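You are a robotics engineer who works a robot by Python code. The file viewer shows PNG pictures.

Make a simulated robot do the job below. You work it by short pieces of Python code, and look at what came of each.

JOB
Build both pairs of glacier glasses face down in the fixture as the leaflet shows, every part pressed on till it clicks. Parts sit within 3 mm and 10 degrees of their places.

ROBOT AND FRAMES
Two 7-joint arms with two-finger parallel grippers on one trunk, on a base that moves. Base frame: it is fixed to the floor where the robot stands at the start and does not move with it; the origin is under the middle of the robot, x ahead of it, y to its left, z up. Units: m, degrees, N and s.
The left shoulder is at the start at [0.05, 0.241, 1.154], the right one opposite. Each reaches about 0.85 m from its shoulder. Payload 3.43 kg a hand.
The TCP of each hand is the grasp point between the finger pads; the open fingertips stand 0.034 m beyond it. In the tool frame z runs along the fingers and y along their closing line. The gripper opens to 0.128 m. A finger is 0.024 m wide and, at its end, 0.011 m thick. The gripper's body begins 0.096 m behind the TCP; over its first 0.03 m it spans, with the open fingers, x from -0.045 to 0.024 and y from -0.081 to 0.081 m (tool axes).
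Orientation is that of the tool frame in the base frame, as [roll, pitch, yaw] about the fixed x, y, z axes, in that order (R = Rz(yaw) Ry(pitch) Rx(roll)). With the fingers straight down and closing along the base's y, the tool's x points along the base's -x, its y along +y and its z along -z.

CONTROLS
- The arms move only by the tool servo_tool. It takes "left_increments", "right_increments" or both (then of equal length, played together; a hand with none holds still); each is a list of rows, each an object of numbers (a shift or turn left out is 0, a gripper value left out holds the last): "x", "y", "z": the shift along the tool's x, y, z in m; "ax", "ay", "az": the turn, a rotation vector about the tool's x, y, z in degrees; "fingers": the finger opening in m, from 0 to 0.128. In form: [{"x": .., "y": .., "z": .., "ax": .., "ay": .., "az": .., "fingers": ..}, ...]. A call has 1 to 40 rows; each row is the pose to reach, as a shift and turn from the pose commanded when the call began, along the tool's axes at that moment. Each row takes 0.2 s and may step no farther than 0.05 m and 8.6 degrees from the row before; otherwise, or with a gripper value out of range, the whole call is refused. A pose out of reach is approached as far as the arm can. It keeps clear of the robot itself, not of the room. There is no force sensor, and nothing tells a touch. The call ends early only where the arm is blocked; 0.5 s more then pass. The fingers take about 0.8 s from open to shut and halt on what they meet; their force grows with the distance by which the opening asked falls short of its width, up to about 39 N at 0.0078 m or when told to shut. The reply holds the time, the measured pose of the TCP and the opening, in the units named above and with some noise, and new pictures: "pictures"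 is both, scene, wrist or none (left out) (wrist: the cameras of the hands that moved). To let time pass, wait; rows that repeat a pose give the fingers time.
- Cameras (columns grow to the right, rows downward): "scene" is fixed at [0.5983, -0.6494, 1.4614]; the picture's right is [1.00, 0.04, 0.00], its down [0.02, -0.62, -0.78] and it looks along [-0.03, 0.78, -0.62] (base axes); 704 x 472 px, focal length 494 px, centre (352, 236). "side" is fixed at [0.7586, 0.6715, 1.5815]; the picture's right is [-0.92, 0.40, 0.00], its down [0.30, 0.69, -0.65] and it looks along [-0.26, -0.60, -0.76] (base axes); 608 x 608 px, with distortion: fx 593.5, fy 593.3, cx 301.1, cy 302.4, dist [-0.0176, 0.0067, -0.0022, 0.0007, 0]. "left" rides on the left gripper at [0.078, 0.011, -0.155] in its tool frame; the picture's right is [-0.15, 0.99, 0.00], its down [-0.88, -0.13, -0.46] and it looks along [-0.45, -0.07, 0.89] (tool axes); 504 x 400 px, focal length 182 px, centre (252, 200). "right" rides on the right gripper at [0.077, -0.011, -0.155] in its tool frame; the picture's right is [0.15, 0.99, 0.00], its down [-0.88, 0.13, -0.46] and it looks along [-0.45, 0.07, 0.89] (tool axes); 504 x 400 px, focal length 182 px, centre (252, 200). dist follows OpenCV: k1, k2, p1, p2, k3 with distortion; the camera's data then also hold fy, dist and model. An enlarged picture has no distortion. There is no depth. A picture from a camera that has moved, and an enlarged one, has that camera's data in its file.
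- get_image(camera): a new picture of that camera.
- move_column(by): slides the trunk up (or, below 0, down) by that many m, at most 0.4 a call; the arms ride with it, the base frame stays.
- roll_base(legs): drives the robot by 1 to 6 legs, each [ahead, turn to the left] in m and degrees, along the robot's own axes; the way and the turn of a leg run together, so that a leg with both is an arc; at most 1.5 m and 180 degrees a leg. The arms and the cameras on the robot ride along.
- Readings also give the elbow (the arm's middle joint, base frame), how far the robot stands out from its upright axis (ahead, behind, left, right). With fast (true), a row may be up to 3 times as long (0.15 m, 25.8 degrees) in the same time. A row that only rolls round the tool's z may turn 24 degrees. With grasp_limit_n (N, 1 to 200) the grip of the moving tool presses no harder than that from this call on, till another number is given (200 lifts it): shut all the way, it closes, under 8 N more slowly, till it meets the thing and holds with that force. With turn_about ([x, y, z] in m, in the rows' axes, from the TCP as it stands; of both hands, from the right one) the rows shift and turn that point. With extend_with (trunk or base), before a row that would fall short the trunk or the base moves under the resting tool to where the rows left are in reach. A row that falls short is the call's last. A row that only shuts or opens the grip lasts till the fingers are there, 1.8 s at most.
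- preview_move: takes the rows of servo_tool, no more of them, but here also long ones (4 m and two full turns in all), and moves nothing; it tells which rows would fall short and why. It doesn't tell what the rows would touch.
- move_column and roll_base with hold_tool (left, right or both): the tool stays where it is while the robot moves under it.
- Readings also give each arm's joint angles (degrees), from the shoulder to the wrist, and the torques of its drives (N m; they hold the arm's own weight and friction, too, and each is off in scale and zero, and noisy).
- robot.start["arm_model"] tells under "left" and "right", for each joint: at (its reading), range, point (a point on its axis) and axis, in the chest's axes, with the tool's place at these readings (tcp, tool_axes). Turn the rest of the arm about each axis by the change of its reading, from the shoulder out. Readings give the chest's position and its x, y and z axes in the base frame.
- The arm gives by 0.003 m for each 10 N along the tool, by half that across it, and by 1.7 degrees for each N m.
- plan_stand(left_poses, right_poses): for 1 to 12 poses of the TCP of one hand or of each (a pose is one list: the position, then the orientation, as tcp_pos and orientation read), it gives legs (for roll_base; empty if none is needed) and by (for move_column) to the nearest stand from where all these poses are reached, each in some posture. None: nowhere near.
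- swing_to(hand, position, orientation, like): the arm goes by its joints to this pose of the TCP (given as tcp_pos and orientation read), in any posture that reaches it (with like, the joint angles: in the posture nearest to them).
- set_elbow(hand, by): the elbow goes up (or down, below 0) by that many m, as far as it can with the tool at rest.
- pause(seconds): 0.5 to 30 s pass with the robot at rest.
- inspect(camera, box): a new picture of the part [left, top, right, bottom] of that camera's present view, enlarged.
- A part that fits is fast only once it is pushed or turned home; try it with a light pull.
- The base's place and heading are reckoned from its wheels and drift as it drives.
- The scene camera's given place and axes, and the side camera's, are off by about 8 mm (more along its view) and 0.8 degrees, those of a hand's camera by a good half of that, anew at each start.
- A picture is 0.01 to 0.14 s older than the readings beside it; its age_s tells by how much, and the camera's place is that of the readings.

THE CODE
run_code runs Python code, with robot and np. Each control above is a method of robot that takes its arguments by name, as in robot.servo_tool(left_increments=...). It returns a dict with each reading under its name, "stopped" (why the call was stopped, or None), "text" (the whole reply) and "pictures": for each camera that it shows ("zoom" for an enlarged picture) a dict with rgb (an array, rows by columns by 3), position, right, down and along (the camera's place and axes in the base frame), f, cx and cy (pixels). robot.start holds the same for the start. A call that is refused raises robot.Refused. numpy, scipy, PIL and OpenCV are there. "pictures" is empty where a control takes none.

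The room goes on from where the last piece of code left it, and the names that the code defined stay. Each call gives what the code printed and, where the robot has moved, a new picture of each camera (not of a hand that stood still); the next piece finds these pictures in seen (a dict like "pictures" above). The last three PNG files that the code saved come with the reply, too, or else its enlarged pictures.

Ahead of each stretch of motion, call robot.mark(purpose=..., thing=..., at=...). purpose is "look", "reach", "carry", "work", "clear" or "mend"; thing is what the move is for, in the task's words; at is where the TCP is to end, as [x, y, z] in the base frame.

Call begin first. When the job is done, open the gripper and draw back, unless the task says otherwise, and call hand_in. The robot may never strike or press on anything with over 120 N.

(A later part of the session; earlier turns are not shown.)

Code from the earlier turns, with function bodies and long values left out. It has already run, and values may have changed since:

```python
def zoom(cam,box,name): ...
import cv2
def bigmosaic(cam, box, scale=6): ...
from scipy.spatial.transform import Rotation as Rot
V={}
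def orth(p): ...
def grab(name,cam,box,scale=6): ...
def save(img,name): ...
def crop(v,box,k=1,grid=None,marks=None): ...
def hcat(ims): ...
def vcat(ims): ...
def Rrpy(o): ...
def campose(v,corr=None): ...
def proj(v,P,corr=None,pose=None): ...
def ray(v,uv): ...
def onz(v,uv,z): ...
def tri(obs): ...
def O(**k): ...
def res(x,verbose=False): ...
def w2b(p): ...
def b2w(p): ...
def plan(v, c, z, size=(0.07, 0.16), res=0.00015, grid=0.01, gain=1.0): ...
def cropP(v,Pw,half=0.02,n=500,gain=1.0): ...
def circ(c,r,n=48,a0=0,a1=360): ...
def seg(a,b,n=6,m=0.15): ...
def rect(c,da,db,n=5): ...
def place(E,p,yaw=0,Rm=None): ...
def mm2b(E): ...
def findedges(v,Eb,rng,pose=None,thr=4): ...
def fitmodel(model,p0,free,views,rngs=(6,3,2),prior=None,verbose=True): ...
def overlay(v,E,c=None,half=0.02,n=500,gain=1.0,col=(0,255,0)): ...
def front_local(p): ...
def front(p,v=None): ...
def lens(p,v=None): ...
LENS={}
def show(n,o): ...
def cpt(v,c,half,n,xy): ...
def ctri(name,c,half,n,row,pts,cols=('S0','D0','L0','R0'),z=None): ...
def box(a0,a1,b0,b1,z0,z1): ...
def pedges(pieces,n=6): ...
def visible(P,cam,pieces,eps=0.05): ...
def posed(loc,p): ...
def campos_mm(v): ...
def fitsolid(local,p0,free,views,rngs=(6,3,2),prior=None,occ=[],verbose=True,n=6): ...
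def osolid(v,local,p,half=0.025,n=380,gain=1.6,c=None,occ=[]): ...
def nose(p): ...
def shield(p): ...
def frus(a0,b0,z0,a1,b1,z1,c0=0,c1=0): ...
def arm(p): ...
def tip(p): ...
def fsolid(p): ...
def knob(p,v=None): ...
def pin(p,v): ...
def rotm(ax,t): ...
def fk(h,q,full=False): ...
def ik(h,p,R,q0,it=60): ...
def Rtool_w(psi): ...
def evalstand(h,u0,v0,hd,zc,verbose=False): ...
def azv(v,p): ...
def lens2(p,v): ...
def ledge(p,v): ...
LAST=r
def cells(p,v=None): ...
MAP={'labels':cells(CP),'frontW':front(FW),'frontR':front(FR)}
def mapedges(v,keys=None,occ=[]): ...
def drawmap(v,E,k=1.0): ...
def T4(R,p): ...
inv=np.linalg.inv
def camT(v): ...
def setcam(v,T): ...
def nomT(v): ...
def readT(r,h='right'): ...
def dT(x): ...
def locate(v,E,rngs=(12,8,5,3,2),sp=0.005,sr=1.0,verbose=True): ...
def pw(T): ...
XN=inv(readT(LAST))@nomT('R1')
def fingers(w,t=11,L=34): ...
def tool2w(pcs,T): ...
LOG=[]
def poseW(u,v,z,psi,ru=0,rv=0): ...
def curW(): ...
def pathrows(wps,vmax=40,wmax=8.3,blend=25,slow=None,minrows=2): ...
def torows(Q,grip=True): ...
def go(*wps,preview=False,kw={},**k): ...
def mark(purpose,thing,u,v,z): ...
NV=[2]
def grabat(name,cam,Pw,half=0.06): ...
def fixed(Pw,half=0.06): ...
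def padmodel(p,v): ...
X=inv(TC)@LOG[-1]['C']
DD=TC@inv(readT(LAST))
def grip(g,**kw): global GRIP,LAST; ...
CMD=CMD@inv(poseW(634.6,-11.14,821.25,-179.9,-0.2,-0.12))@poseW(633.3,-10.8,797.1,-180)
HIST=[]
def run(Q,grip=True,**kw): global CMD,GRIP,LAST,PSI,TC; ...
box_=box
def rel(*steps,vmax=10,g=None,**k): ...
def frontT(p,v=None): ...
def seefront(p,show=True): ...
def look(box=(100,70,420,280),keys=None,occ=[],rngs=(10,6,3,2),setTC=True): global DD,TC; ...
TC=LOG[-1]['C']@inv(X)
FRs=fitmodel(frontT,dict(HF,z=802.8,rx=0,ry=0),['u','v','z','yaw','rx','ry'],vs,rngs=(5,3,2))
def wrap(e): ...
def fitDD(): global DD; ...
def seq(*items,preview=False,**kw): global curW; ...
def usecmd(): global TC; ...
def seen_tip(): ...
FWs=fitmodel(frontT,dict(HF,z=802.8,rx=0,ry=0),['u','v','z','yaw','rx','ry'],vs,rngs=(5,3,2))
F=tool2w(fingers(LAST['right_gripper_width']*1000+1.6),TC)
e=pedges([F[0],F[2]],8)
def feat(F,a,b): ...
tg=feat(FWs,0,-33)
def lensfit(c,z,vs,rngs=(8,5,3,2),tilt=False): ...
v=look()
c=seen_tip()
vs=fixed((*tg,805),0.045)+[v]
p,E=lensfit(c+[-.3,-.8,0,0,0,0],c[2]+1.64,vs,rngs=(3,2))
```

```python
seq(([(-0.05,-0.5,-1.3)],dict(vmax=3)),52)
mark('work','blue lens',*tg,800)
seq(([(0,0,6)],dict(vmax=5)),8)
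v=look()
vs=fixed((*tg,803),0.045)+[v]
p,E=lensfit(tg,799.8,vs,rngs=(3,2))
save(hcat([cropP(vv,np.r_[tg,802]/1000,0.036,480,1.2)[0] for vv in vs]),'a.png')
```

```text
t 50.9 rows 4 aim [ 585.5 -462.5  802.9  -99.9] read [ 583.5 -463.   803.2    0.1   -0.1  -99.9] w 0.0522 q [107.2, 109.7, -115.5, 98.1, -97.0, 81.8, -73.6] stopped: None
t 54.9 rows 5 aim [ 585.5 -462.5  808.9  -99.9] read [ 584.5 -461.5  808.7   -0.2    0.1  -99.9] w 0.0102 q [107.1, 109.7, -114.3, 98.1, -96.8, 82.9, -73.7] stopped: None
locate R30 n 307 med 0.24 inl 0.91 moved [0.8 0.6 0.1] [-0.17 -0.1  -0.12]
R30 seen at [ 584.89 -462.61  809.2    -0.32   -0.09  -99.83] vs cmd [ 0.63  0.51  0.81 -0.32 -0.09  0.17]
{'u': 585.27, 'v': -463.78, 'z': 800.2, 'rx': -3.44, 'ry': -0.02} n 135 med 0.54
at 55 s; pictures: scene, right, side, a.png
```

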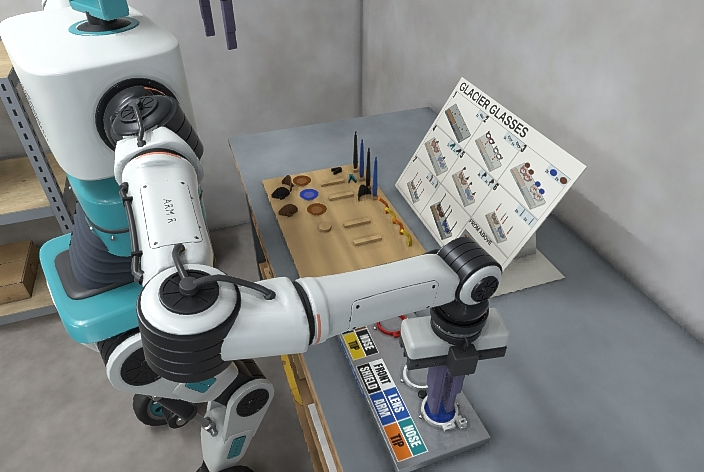

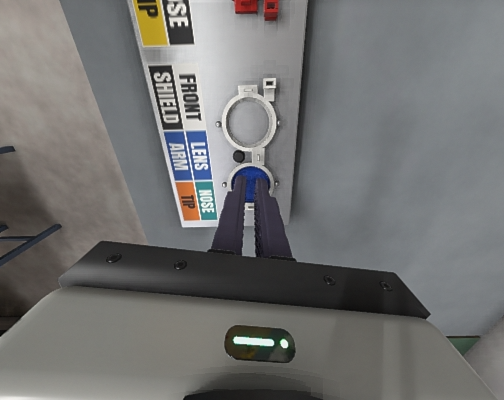

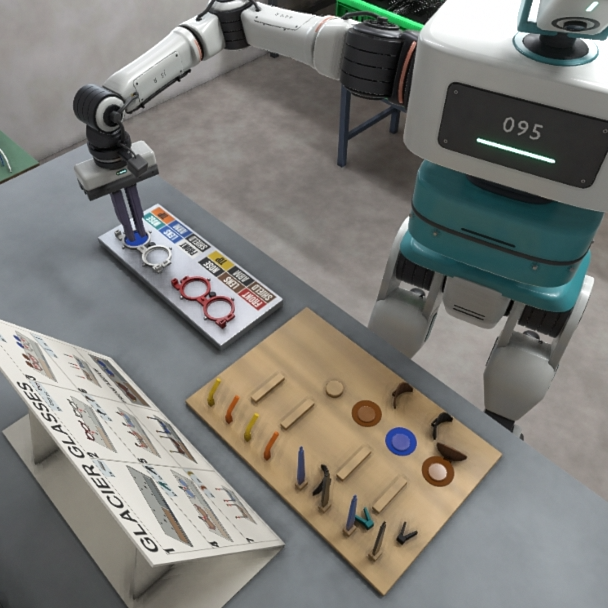

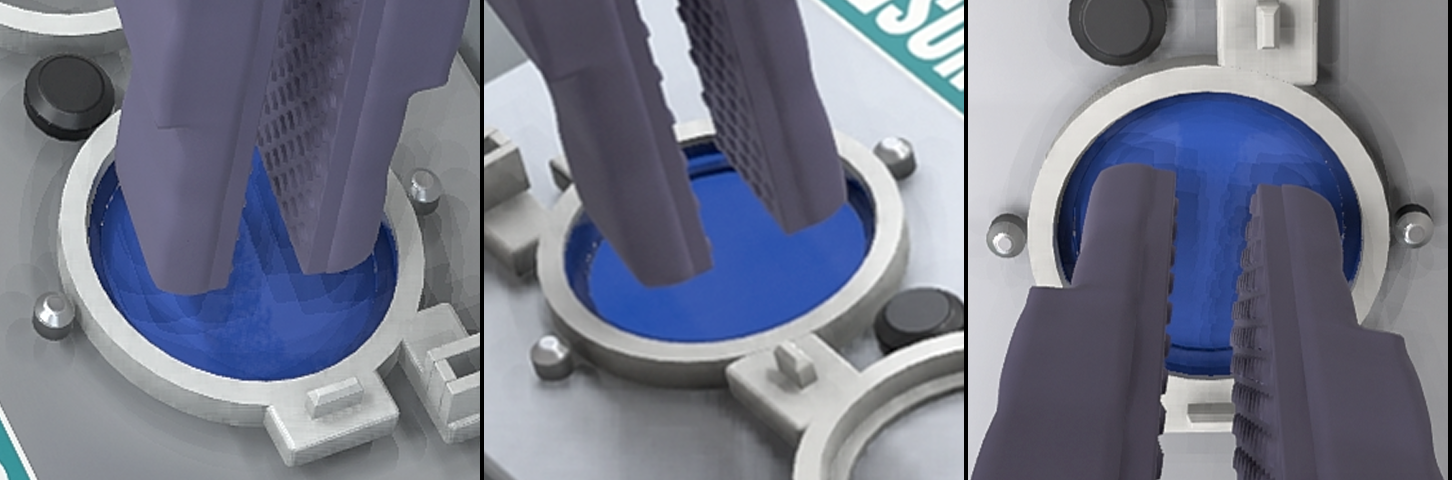

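```python
def lensdepth(c,vs,angs=None):
    out={}
    for vv in vs:
        a0=azv(vv,dict(u=c[0],v=c[1]))+180; res_=[]
        for a in np.arange(-60,61,15):
            d=np.arange(-0.5,6,0.05); t=np.radians(a0+a)
            P=np.stack([c[0]+23.1*np.cos(t)+0*d,c[1]+23.1*np.sin(t)+0*d,802.82-d],1)
            uv=proj(vv,w2b(P/1000)).astype('f'); col=cv2.remap(V[vv]['img'],uv[None,:,0],uv[None,:,1],cv2.INTER_CUBIC)[0]
            res_.append(np.repeat(np.repeat(col[:,None],40,1),2,0))
        im=np.hstack(res_); im=(255*(im/255.)**(1/1.4)).astype(np.uint8)
        for k in range(6): im[int((k+0.5)/0.05*2),::8]=(0,255,0)
        out[vv]=im
    return hcat(list(out.values()))
d0=lensdepth(tg,vs)
rel((0.2,-0.6,-5),(0.2,-0.6,-18.5),vmax=6,kw=dict(grasp_limit_n=200))
v=look(setTC=False); vs=fixed((*tg,803),0.045)+[v]
save(vcat([d0,lensdepth(tg,vs),hcat([cropP(vv,np.r_[tg,802]/1000,0.036,360,1.2)[0] for vv in vs])]),'a.png')
```

```text
t 56.5 rows 6 aim [ 585.1 -463.2  790.7  -99.8] read [ 585.6 -463.5  800.7    0.3   -0.3  -99.9] w 0.0078 q [106.2, 109.0, -115.6, 97.4, -96.8, 80.4, -73.6] stopped: None
locate R32 n 299 med 0.48 inl 0.72 moved [-2.2 -0.6 -0.9] [-0.14  0.58  0.12]
R32 seen at [ 585.56 -463.04  801.48    0.88   -0.36  -99.74] vs cmd [ 1.    0.67 11.58  0.88 -0.36  0.26]
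at 57 s; pictures: scene, right, side, a.png
```

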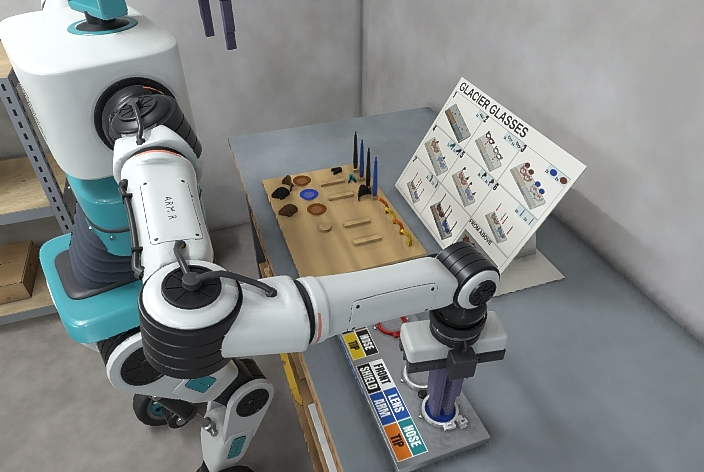

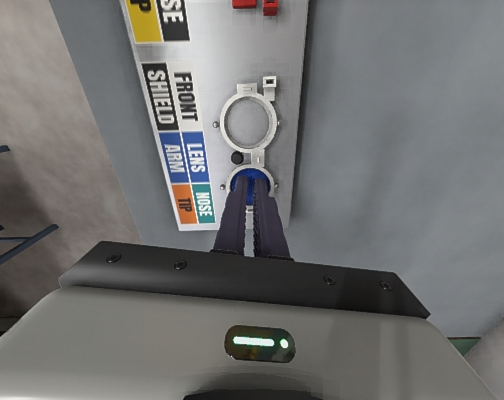

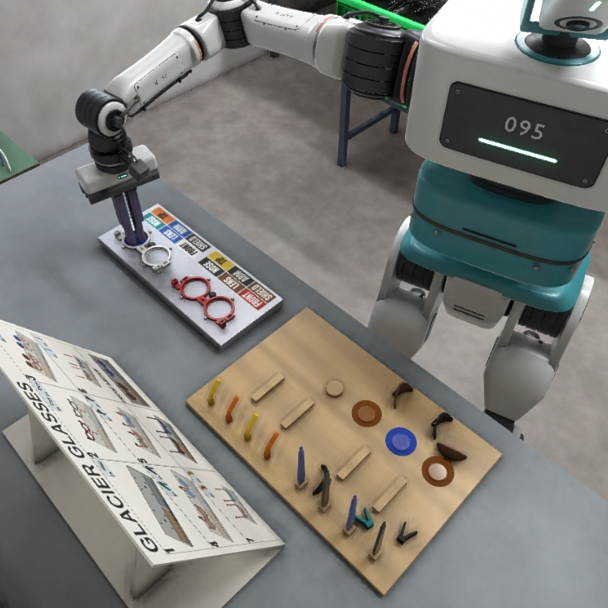

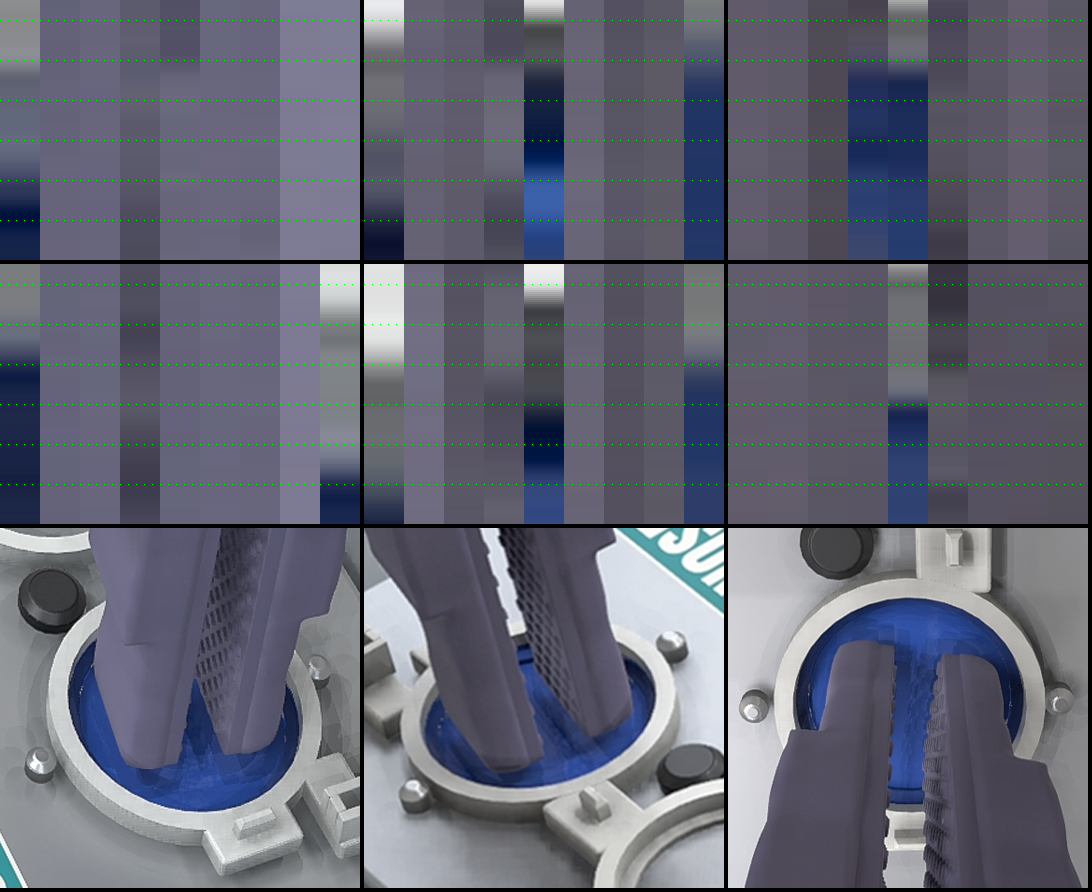

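```python
LOG.pop()
usecmd()
L_=LENS['LB2']; mark('reach','blue lens',L_['u'],L_['v'],795)
go(dict(z=850),dict(u=L_['u'],v=L_['v'],z=850,psi=-90,g=53),dict(z=802),blend=35)
v=look(box=(80,60,430,280))
vs=fixed((585,-430,803),0.085)
FWs=fitmodel(frontT,FWs,['u','v','z','yaw','rx','ry'],vs,rngs=(5,3,2)); MAP['seatW']=frontT(FWs)
def wallview(c,vs,span=75):
    ims=[]
    for vv in vs:
        a0=azv(vv,dict(u=c[0],v=c[1]))+180
        t,d=np.meshgrid(np.radians(a0+np.linspace(span,-span,400)),np.arange(-1,6,0.04))
        P=np.stack([c[0]+23.1*np.cos(t),c[1]+23.1*np.sin(t),802.82-d],-1)
        uv=proj(vv,w2b(P/1000)).astype('f'); im=cv2.remap(V[vv]['img'],uv[...,0],uv[...,1],cv2.INTER_CUBIC)
        im=(255*(im/255.)**(1/1.5)).astype(np.uint8)
        for k in range(6): im[int((k+1)/0.04),::8]=(0,255,0)
        ims.append(im)
    return hcat(ims)
tg=feat(FWs,0,-33)
save(vcat([wallview(tg,vs),hcat([cropP(vv,np.r_[tg,802]/1000,0.036,400,1.2)[0] for vv in vs])]),'a.png')
```

```text
t 61.6 rows 21 aim [561.2 163.2 802.  -90. ] read [561.5 163.3 801.5  -0.1   0.1 -90.2] w 0.0532 q [92.6, 11.4, -107.7, 95.1, -88.9, 72.6, 9.7] stopped: None
locate R34 n 826 med 0.48 inl 0.81 moved [-0.6  0.1 -0.9] [0.11 0.03 0.04]
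R34 seen at [560.96 163.85 802.2   -0.07   0.21 -90.21] vs cmd [-0.06  0.79 -0.2  -0.07  0.21 -0.21]
{'u': 585.95, 'v': -430.77, 'z': 802.82, 'yaw': -0.12, 'rx': 0.03, 'ry': -0.03} n 501 med 0.26
at 62 s; pictures: scene, right, side, a.png
```

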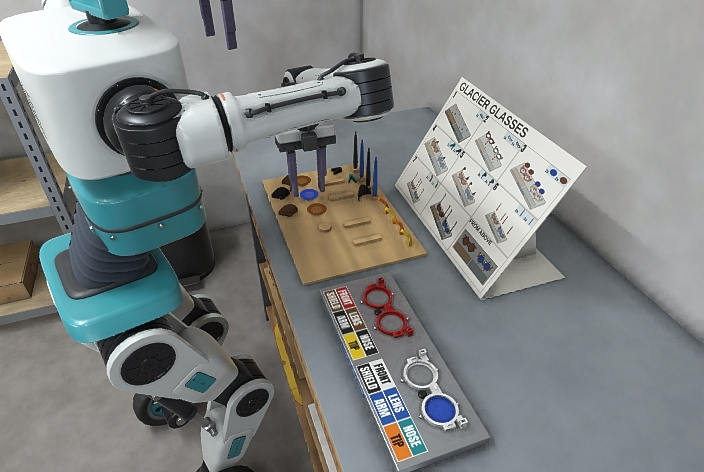

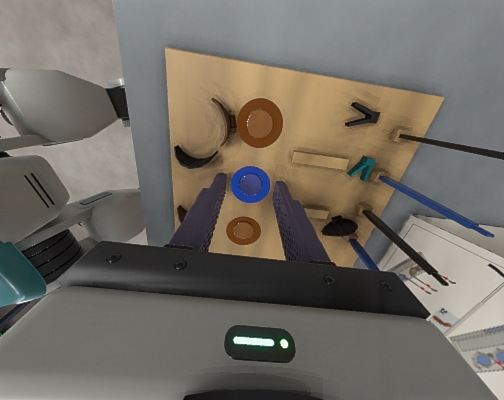

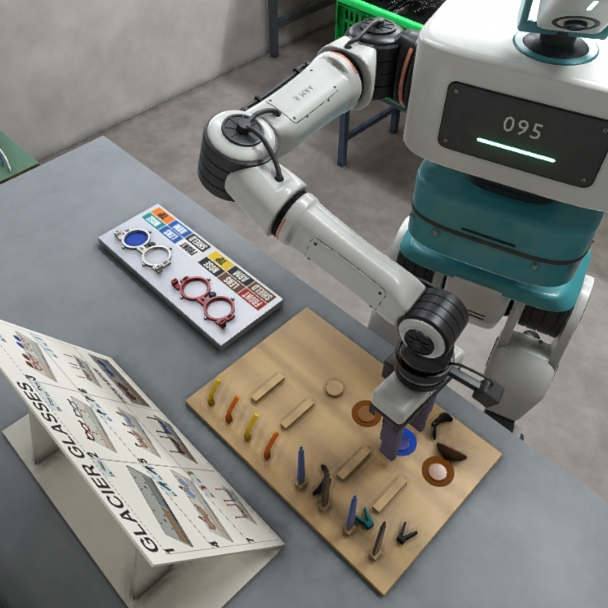

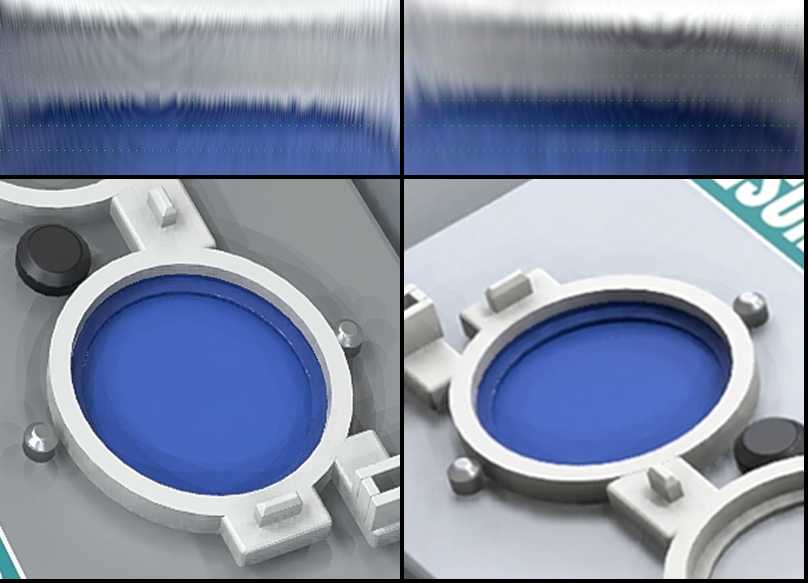

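```python
def blend(k=0.5):
    # free-air pose estimate: between what was seen and the commanded chain
    global TC
    a=seen_tip(); usecmd(); b=pw(TC); d=wrap(a-b); c=b+k*d; TC=poseW(c[0],c[1],c[2],c[5],c[3],c[4])
def to(u,v,z,k=0.6,mid=0.5,**kw):
    blend(k); c=curW(); d=np.array([u,v,z])-c[:3]
    return rel((d[0],d[1],d[2]*mid),tuple(d),blend=1,**{'vmax':5,**kw})
to(L_['u'],L_['v'],794.6)
v=look(box=(80,60,430,280)); c=seen_tip()
save(cropP(v,(L_['u']/1000,L_['v']/1000,0.796),0.045,300,1.2)[0],'a.png')
def carrylens(name,thing,tg,psi):
    global p,E,vs,v,LOFF
    grip(36,grasp_limit_n=14)
    del MAP[name]; LOFF=np.array([LENS[name]['u'],LENS[name]['v'],796.0])-seen_tip()[:3]
    mark('carry',thing,*tg,803); usecmd()
    go(dict(z=845),dict(u=tg[0],v=tg[1],z=845,psi=psi),dict(z=808),blend=35)
    v=look()
    c=seen_tip(); vs=fixed((*tg,808),0.045)+[v]
    p,E=lensfit(c,c[2]+LOFF[2],vs); print('off',p['u']-tg[0],p['v']-tg[1])
    save(hcat([overlay(vv,E,(*tg,806),0.04,380,1.2) for vv in vs]),'a.png')
if 793.6<c[2]<795.1:
    tg=feat(FWs,0,33); carrylens('LB2','blue lens',tg,-90)
```

```text
t 63.1 rows 5 aim [561.2 163.2 794.6 -90.1] read [560.6 163.5 794.   -0.1  -0.  -90.2] w 0.0532 q [91.9, 11.1, -109.1, 94.5, -89.4, 71.2, 9.5] stopped: None
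locate R36 n 810 med 0.50 inl 0.80 moved [ 1.1  1.5 -0.1] [0.12 0.04 0.07]
R36 seen at [561.97 162.82 794.65  -0.05   0.13 -90.23] vs cmd [ 0.79  0.19 -0.23 -0.05  0.13 -0.23]
grip 36 t 64.6 read [561.7 163.6 795.4  -0.1  -0.  -90.2] w 0.0449 None
t 68.8 rows 19 aim [ 586.  -397.8  808.   -90. ] read [ 587.3 -398.5  810.4   -0.1   -0.   -90.2] w 0.0449 q [106.8, 107.1, -117.1, 108.0, -98.1, 81.1, -70.7] stopped: None
locate R37 n 366 med 0.25 inl 0.92 moved [ 0.6 -0.1  1. ] [ 0.17 -0.19 -0.12]
R37 seen at [ 587.1  -398.3   809.27   -0.35    0.14  -90.17] vs cmd [ 1.28 -0.44  0.87 -0.35  0.14 -0.17]
{'u': 586.95, 'v': -397.9, 'z': 811.22, 'rx': -0.06, 'ry': -0.39} n 184 med 0.49
off 0.9337310485792614 -0.1361208503914213
at 69 s; pictures: scene, right, side, a.png
```

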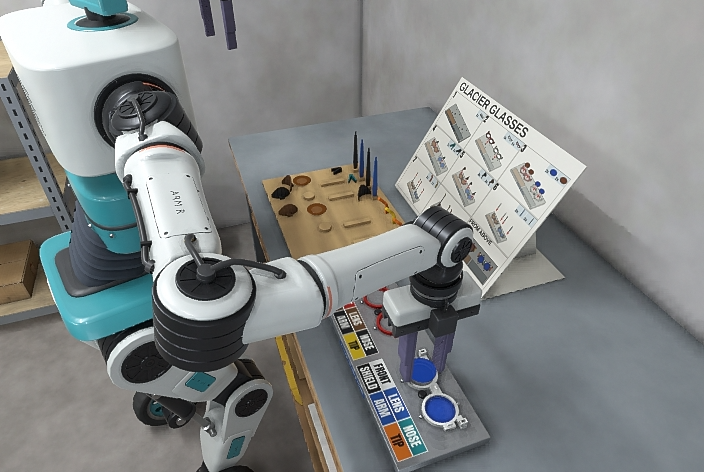

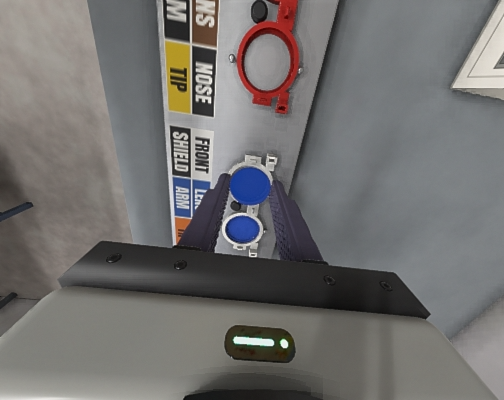

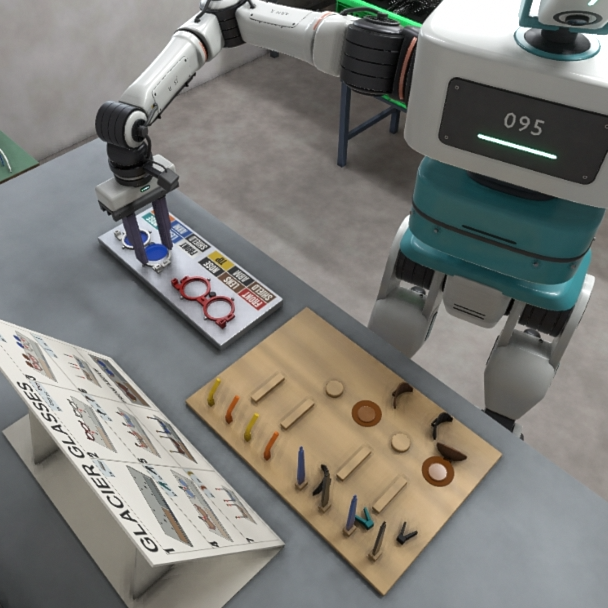

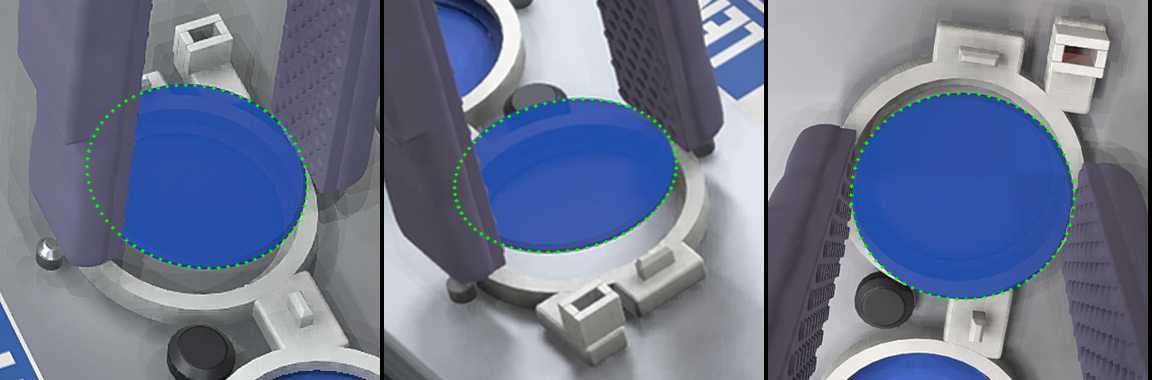

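```python
def lowerlens(tg):
    global p,E,vs,v
    c=seen_tip(); o=np.array([p['u'],p['v'],p['z']])-c[:3]
    to(tg[0]-o[0],tg[1]-o[1],803.0,k=0.75,vmax=4)
    v=look(); c=seen_tip(); vs=fixed((*tg,805),0.045)+[v]
    p,E=lensfit(c[:3]+o,c[2]+o[2],vs,rngs=(3,2)); off=np.array([p['u'],p['v']])-tg; print('off',off)
    save(hcat([overlay(vv,E,(*tg,804),0.04,380,1.2) for vv in vs]),'a.png')
    return np.linalg.norm(off)<0.65 and c[2]<804
def droplens(tg,thing):
    global v,vs
    mark('work',thing,*tg,800)
    grip(52,grasp_limit_n=200)
    seq(([(0,0,6)],dict(vmax=5)),8)
    v=look(); vs=fixed((*tg,803),0.045)+[v]
    save(hcat([cropP(vv,np.r_[tg,802]/1000,0.036,400,1.2)[0] for vv in vs]),'a.png')
if lowerlens(tg): droplens(tg,'blue lens')
```

```text
t 69.9 rows 5 aim [ 586.2 -398.2  803.   -90.1] read [ 585.6 -398.3  803.5   -0.1   -0.   -90.2] w 0.0449 q [106.2, 107.0, -117.9, 108.0, -98.4, 79.9, -70.5] stopped: None
locate R39 n 362 med 0.25 inl 0.94 moved [ 0.8  0.  -0. ] [ 0.14 -0.16 -0.09]
R39 seen at [ 585.67 -397.77  803.38   -0.3     0.11  -90.19] vs cmd [ 0.49  0.11  0.94 -0.3   0.11 -0.19]
{'u': 585.49, 'v': -397.39, 'z': 805.19, 'rx': -0.33, 'ry': -0.7} n 186 med 0.44
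off [-0.5284  0.3724]
grip 52 t 70.7 read [ 585.6 -398.2  803.5    0.    -0.2  -90.1] w 0.0518 None
t 72.7 rows 5 aim [ 585.7 -397.8  809.4  -90.2] read [ 585.8 -397.9  807.7    0.    -0.1  -90.1] w 0.0079 q [106.2, 107.2, -116.9, 108.3, -98.2, 80.8, -70.6] stopped: None
locate R41 n 304 med 0.24 inl 0.93 moved [ 1.1  1.2 -0.4] [ 0.32 -0.29 -0.01]
R41 seen at [ 585.77 -397.73  808.24   -0.31    0.18  -90.21] vs cmd [ 0.62  0.13 -0.21 -0.31  0.18 -0.21]
at 73 s; pictures: scene, right, side, a.png
```

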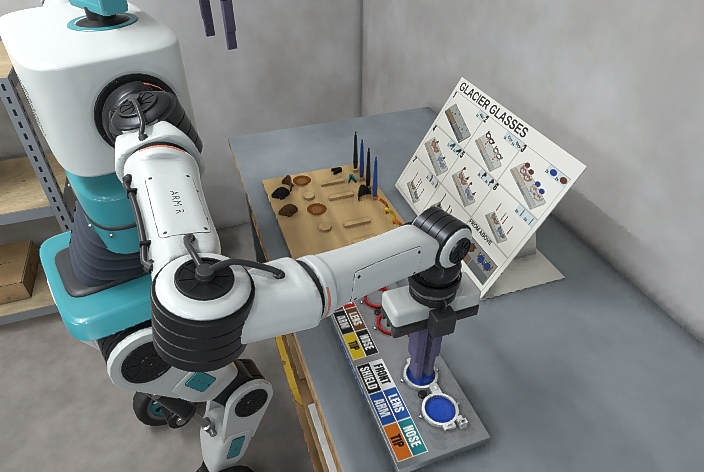

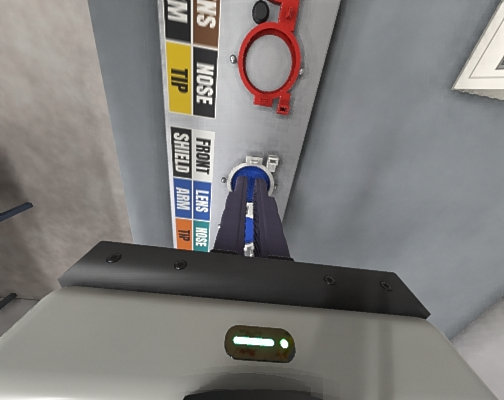

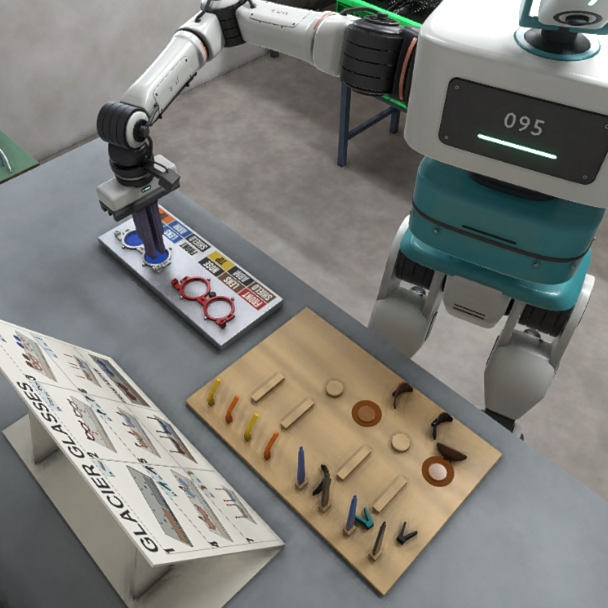

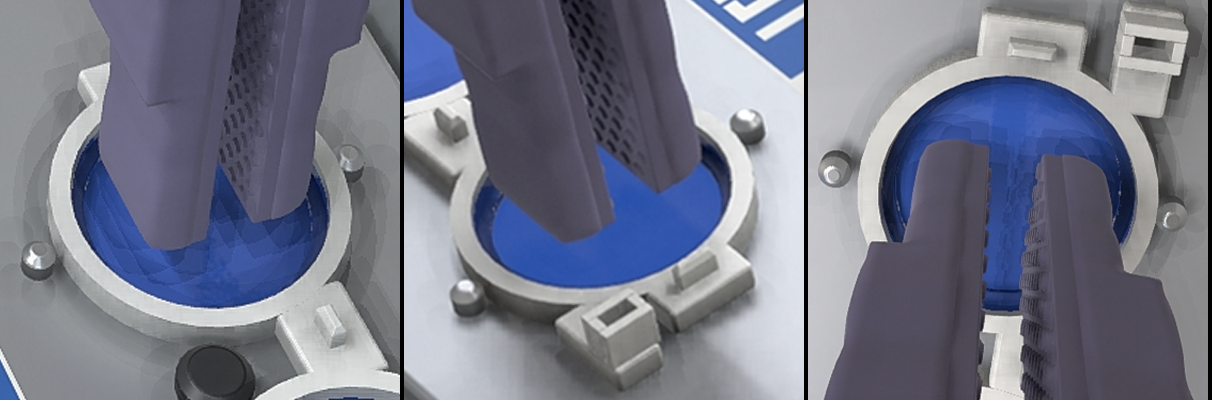

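```python
def presslens(tg,vs):
    global D0_
    D0_=wallview(tg,vs[1:],40)
    to(tg[0],tg[1],791.5,mid=0.3,vmax=6)
def tolens(name,thing,psi):
    global v,L_
    usecmd(); L_=LENS[name]; mark('reach',thing,L_['u'],L_['v'],795)
    go(dict(z=850),dict(u=L_['u'],v=L_['v'],z=850,psi=psi,g=53),dict(z=802),blend=35)
    v=look(box=(80,60,430,280))
def refit(which):
    global FWs,FRs
    F=FWs if which=='W' else FRs
    vs=fixed((585,F['v'],803),0.085)
    F=fitmodel(frontT,F,['u','v','z','yaw','rx','ry'],vs,rngs=(4,3,2)); MAP['seat'+which]=frontT(F)
    if which=='W': FWs=F
    else: FRs=F
    return vs
presslens(tg,vs)
tolens('LN1','brown lens',-90)
vs=refit('W'); tg=feat(FWs,0,33); refit('R')
save(vcat([D0_,wallview(tg,vs),cropP(v,(0.561,0.097,0.796),0.06,400,1.2)[0]]),'a.png')
```

```text
t 74.2 rows 6 aim [ 586.  -397.8  791.5  -90.1] read [ 586.7 -397.2  801.5    0.    -0.3  -90.1] w 0.0079 q [105.8, 106.5, -117.9, 107.6, -98.3, 79.5, -70.5] stopped: None
t 78.6 rows 18 aim [561.2  97.2 802.  -90. ] read [559.9  96.3 801.8   0.1   0.1 -90.2] w 0.0526 q [94.8, 23.0, -111.1, 107.5, -91.6, 70.3, 10.4] stopped: None
locate R43 n 679 med 0.51 inl 0.82 moved [ 1.2  0.6 -0.1] [ 0.11  0.03 -0.02]
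R43 seen at [561.1   96.38 802.05   0.1    0.22 -90.16] vs cmd [ 0.06 -0.69 -0.35  0.1   0.22 -0.16]
{'u': 586.05, 'v': -430.72, 'z': 802.83, 'yaw': -0.13, 'rx': 0.04, 'ry': -0.0} n 502 med 0.27
{'u': 586.1, 'v': -249.77, 'z': 802.84, 'yaw': -0.22, 'rx': -0.04, 'ry': -0.09} n 499 med 0.49
at 79 s; pictures: scene, right, side, a.png
```

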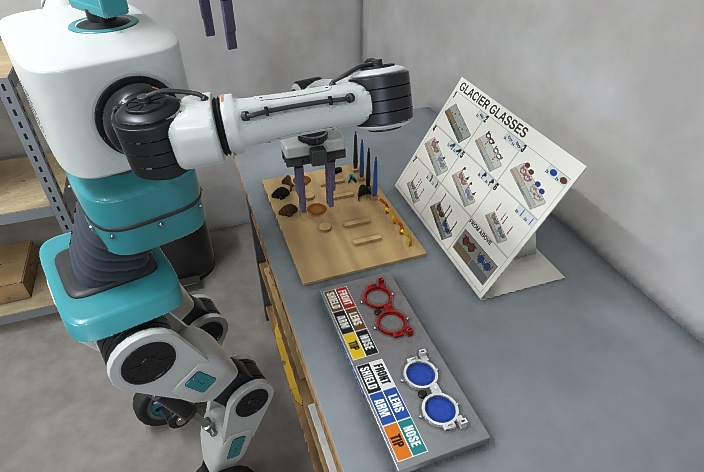

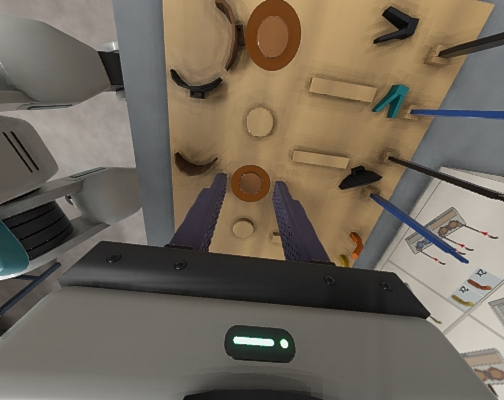

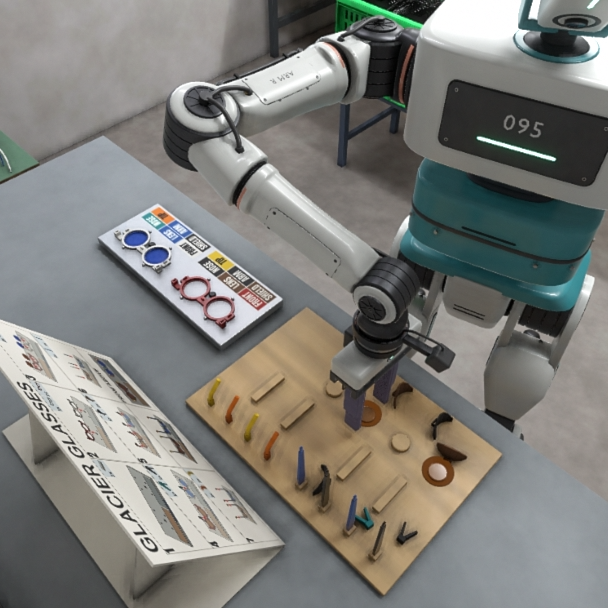

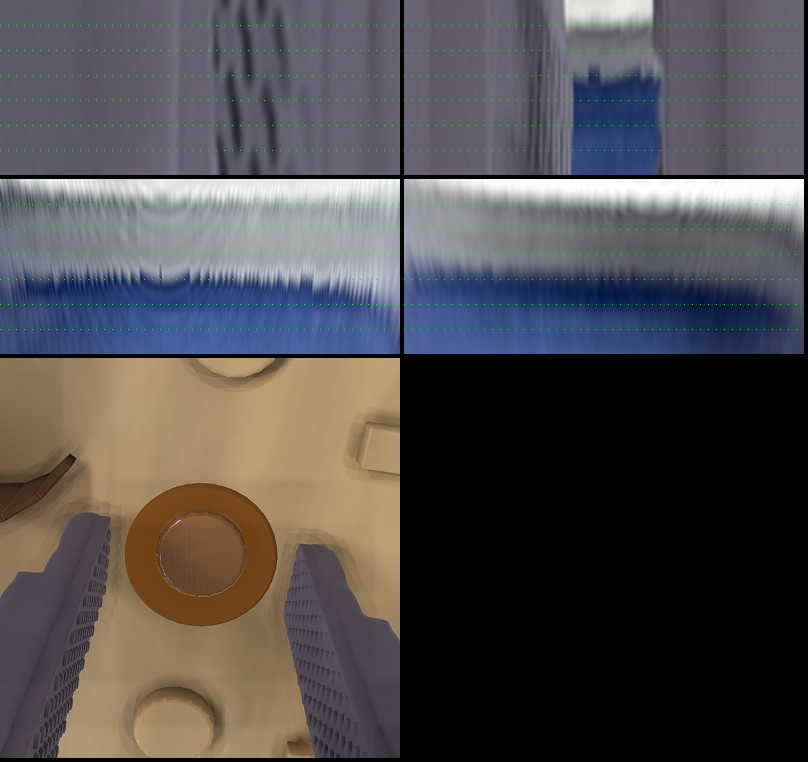

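```python
to(L_['u'],L_['v'],794.5)
v=look(box=(80,60,430,280)); c=seen_tip()
save(cropP(v,(L_['u']/1000,L_['v']/1000,0.796),0.045,300,1.2)[0],'a.png')
if 793.4<c[2]<795.1:
    tg=feat(FRs,0,-33); carrylens('LN1','brown lens',tg,-90)
    if abs(p['rx'])<3 and abs(p['ry'])<3 and lowerlens(tg): droplens(tg,'brown lens')
```

```text
t 79.9 rows 5 aim [561.2  97.2 794.5 -90.1] read [562.3  97.5 793.8   0.1   0.1 -90.1] w 0.0526 q [94.0, 22.6, -111.5, 106.5, -92.3, 69.8, 10.2] stopped: None
locate R46 n 661 med 0.51 inl 0.81 moved [ 0.6  0.5 -0.6] [ 0.12 -0.03  0.06]
R46 seen at [562.77  97.78 794.44   0.08   0.22 -90.16] vs cmd [ 1.66  0.25 -0.43  0.08  0.22 -0.16]
grip 36 t 81.2 read [562.9  97.1 793.6   0.1   0.1 -90.2] w 0.0448 None
t 84.5 rows 14 aim [ 586.  -282.8  808.   -90. ] read [ 584.9 -281.5  807.9    0.1    0.   -90.2] w 0.0448 q [102.5, 95.9, -117.1, 121.5, -98.9, 78.2, -46.7] stopped: None
locate R47 n 375 med 0.24 inl 0.95 moved [ 0.2  2.2 -0.3] [ 0.26 -0.03 -0.09]
R47 seen at [ 585.13 -282.37  808.84   -0.      0.25  -90.12] vs cmd [-0.64  0.5   0.44 -0.    0.25 -0.12]
{'u': 585.02, 'v': -282.27, 'z': 810.43, 'rx': -0.76, 'ry': -0.38} n 166 med 0.32
off -0.9437545499879434 0.5016643184775376
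t 85.7 rows 5 aim [ 586.1 -282.9  803.   -90.1] read [ 587.7 -282.6  804.3    0.1    0.1  -90.2] w 0.0448 q [101.9, 95.4, -117.5, 120.7, -99.2, 77.0, -46.9] stopped: None
locate R49 n 377 med 0.25 inl 0.96 moved [-0.4  0.8  0.9] [ 0.16 -0.02 -0.06]
R49 seen at [ 587.28 -283.32  803.66    0.03    0.25  -90.15] vs cmd [ 0.78 -0.03  0.89  0.03  0.25 -0.15]
{'u': 587.18, 'v': -283.23, 'z': 805.22, 'rx': -0.62, 'ry': -0.37} n 168 med 0.37
off [ 1.2078 -0.4573]
at 86 s; pictures: scene, right, side, a.png
```

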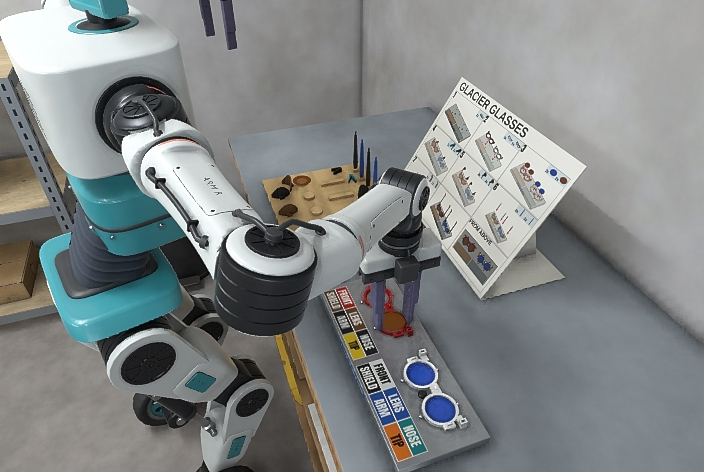

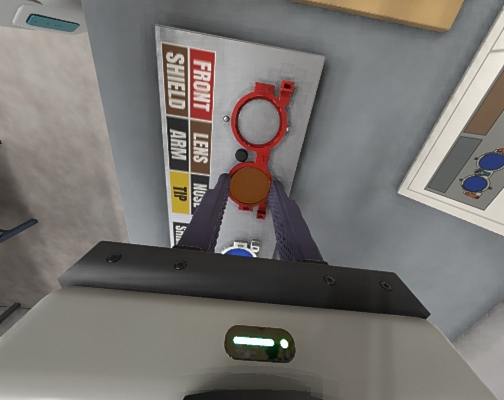

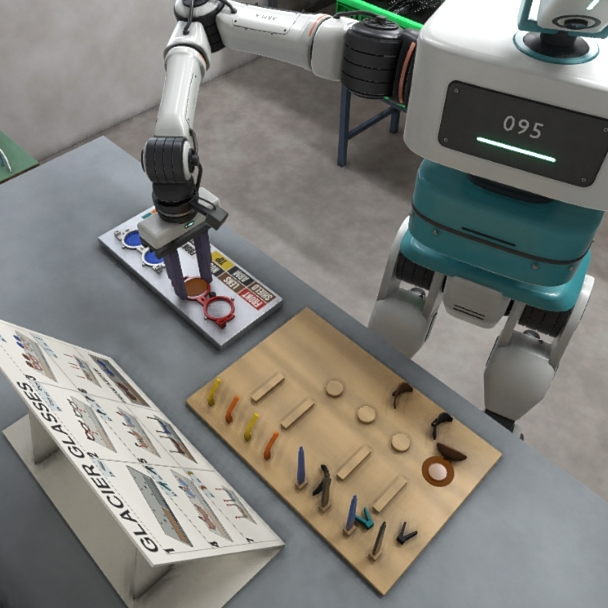

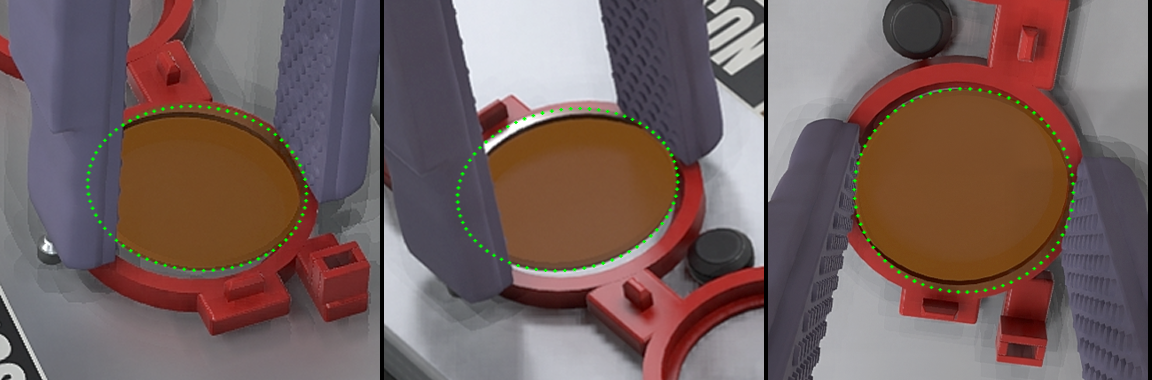

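```python
rel((-0.95,0.35,-0.7),vmax=3)
o=np.array([p['u'],p['v'],p['z']])-seen_tip()[:3]
v=look(); c=seen_tip(); off=c[:2]+o[:2]-tg; print(off)
def to(u,v,z,mid=0.5,dpsi=0,**kw):
    # slow final descent: the arm lands at the commanded pose plus a steady bias
    global TC
    b=pw(CMD); bias=np.array([0.75,0.05,0.6 if v<-150 else -0.2])
    TC=poseW(*(b[:3]+bias),b[5],b[3],b[4]); c=curW(); d=np.array([u,v,z])-c[:3]
    return rel((d[0],d[1],d[2]*mid,dpsi),(*d,dpsi),blend=1,**{'vmax':5,**kw})
if np.linalg.norm(off)<0.75: droplens(tg,'brown lens')
else: save(cropP(v,np.r_[tg,803]/1000,0.04,300,1.2)[0],'a.png')
```

```text
t 86.4 rows 3 aim [ 586.3 -283.   803.   -90.1] read [ 585.4 -285.3  803.5    0.1    0.   -90.2] w 0.0448 q [101.8, 95.5, -117.5, 120.9, -99.3, 77.0, -46.7] stopped: None
locate R51 n 190 med 0.54 inl 0.76 moved [-6.1 -1.5  1.1] [-0.26  1.69  0.74]
R51 seen at [ 585.52 -285.35  802.27    1.96    0.01  -90.08] vs cmd [-0.03 -2.4   0.2   1.96  0.01 -0.08]
[-0.5535 -2.4836]
at 86 s; pictures: scene, side, a.png
```

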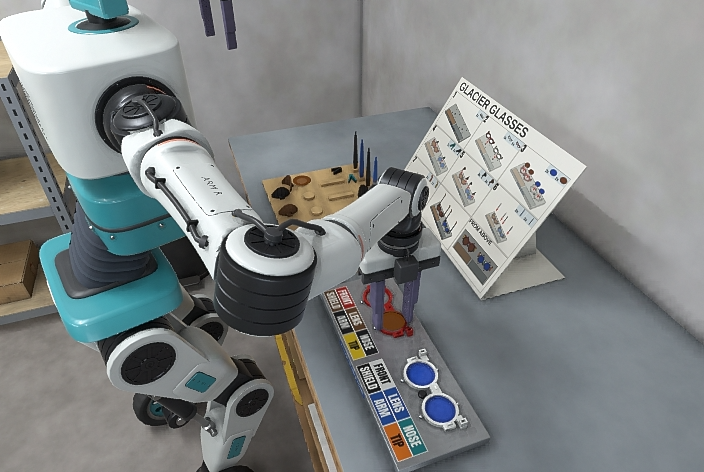

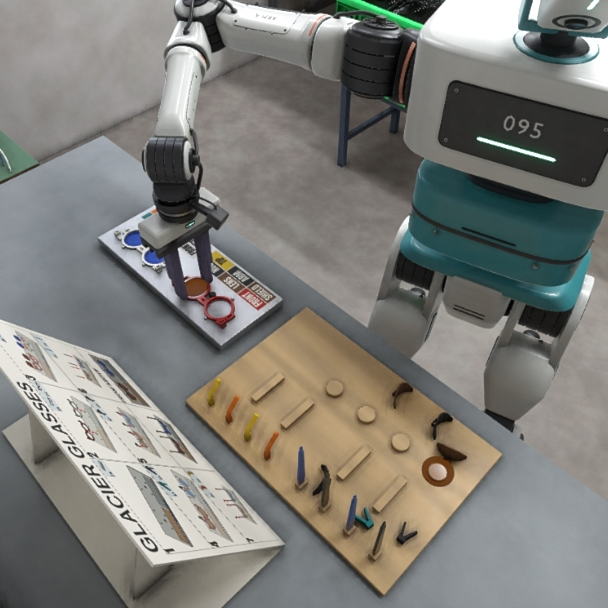

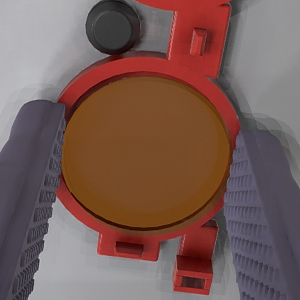

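```python
LOG.pop()
def score(v,Eb):
    uv,n,ok=findedges(v,Eb,2); d=np.abs(((proj(v,Eb[:,:3])-uv)*n).sum(1)); return int((ok&(d<0.9)).sum())
def look(box=(100,70,420,280),keys=None,occ=[],rngs=(9,5,3,2),setTC=True):
    global TC
    NV[0]+=1; v='R%d'%NV[0]; grab(v,'right',box)
    T0=DD@readT(LAST); T1=DD@nomT(v)@inv(XN); Tm=T0.copy(); Tm[:3,3]=(T0[:3,3]+T1[:3,3])/2
    T2=T0.copy(); T2[:2,3]=CMD[:2,3]+w2b([0.0005,0,0])[:2]; T2[2,3]=Tm[2,3]
    setcam(v,Tm@X); body=[box_(-45,24,-81,81,-126,-92)]
    E=mapedges(v,keys,tool2w(fingers(LAST['right_gripper_width']*1000)+body,Tm)+occ); Eb=mm2b(E); best=None
    for Ti in(Tm,T2,T0,T1):
        setcam(v,Ti@X); C=locate(v,E,rngs=rngs,sp=0.001,sr=0.15,verbose=False); sc=score(v,Eb)
        if best is None or sc>best[0]: best=(sc,C)
    setcam(v,best[1]); C=best[1]
    LOG.append(dict(v=v,C=C,N=nomT(v),T=readT(LAST),w=LAST['right_gripper_width'],q=LAST['right_joint angles'],chest=LAST['chest position'],cmd=CMD.copy(),h=len(HIST)))
    print(v,'edges',best[0],'seen at',np.round(pw(C@inv(X)),2),'vs cmd',np.round(wrap(pw(C@inv(X))-pw(CMD)),2))
    if setTC: TC=C@inv(X)
    for k in list(V):
        if k[1:].isdigit() and 5<int(k[1:])<NV[0]-25: V[k].pop('img',None)
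    return v
fitDD()
v=look(); c=seen_tip(); vs=fixed((*tg,805),0.045)+[v]
p,E=lensfit(c[:3]+o,c[2]+o[2],vs,rngs=(3,2)); off=np.array([p['u'],p['v']])-tg; print('off',off)
if np.linalg.norm(off)<0.75: droplens(tg,'brown lens')
else: save(cropP(v,np.r_[tg,803]/1000,0.04,300,1.2)[0],'a.png')
```

```text
R52 edges 318 seen at [ 586.85 -283.1   803.68   -0.14    0.43  -90.23] vs cmd [ 1.29 -0.16  1.61 -0.14  0.43 -0.23]
{'u': 586.75, 'v': -283.0, 'z': 805.19, 'rx': -0.71, 'ry': -0.25} n 173 med 0.27
off [ 0.778 -0.225]
at 86 s; pictures: a.png
```

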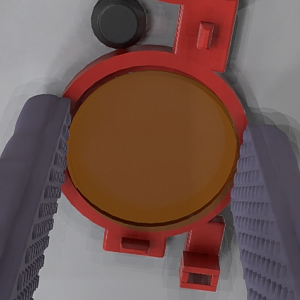

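```python
vs=refit('R'); tg=feat(FRs,0,-33)
v=look(); c=seen_tip(); vs=vs+[v]
p,E=lensfit(c[:3]+o,c[2]+o[2],vs,rngs=(3,2)); off=np.array([p['u'],p['v']])-tg; print('off',off)
if np.linalg.norm(off)<0.85: droplens(tg,'brown lens')
else: save(cropP(v,np.r_[tg,803]/1000,0.04,300,1.2)[0],'a.png')
```

```text
{'u': 585.91, 'v': -249.66, 'z': 802.92, 'yaw': -0.31, 'rx': -0.02, 'ry': -0.29} n 341 med 0.43
R55 edges 361 seen at [ 586.76 -283.02  803.73    0.02    0.36  -90.17] vs cmd [ 1.21 -0.08  1.66  0.02  0.36 -0.17]
{'u': 586.67, 'v': -282.94, 'z': 805.22, 'rx': -0.68, 'ry': -0.3} n 173 med 0.28
off [ 0.9403 -0.2776]
at 86 s; pictures: a.png
```

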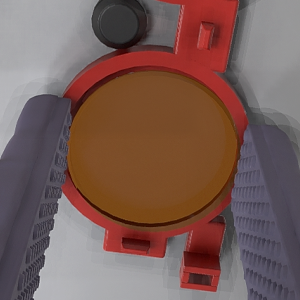

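```python
rel((-0.3,0.1,1.7),vmax=3)
v=look(); c=seen_tip(); off=c[:2]+o[:2]-tg; print('off',off)
if np.linalg.norm(off)<0.95: droplens(tg,'brown lens')
else: save(cropP(v,np.r_[tg,803]/1000,0.04,300,1.2)[0],'a.png')
```

```text
t 87.2 rows 3 aim [ 586.5 -282.9  805.4  -90.2] read [ 585.6 -283.2  804.5    0.     0.1  -90.2] w 0.0448 q [101.8, 95.6, -117.5, 121.1, -99.3, 77.1, -46.6] stopped: None
R56 edges 319 seen at [ 585.66 -282.63  803.8    -0.19    0.5   -90.22] vs cmd [ 0.41  0.2   0.03 -0.19  0.5  -0.22]
off [-0.1745  0.1301]
grip 52 t 87.8 read [ 585.5 -283.2  804.5    0.     0.1  -90.2] w 0.0518 None
t 89.7 rows 5 aim [ 585.7 -282.6  809.8  -90.2] read [ 585.3 -283.4  809.4    0.1    0.1  -90.1] w 0.0089 q [102.2, 96.0, -116.5, 121.5, -98.8, 78.3, -46.8] stopped: None
R57 edges 256 seen at [ 585.22 -282.57  810.14   -0.17    0.5   -90.18] vs cmd [-0.01  0.22  0.37 -0.17  0.5  -0.18]
at 90 s; pictures: scene, right, side, a.png
```

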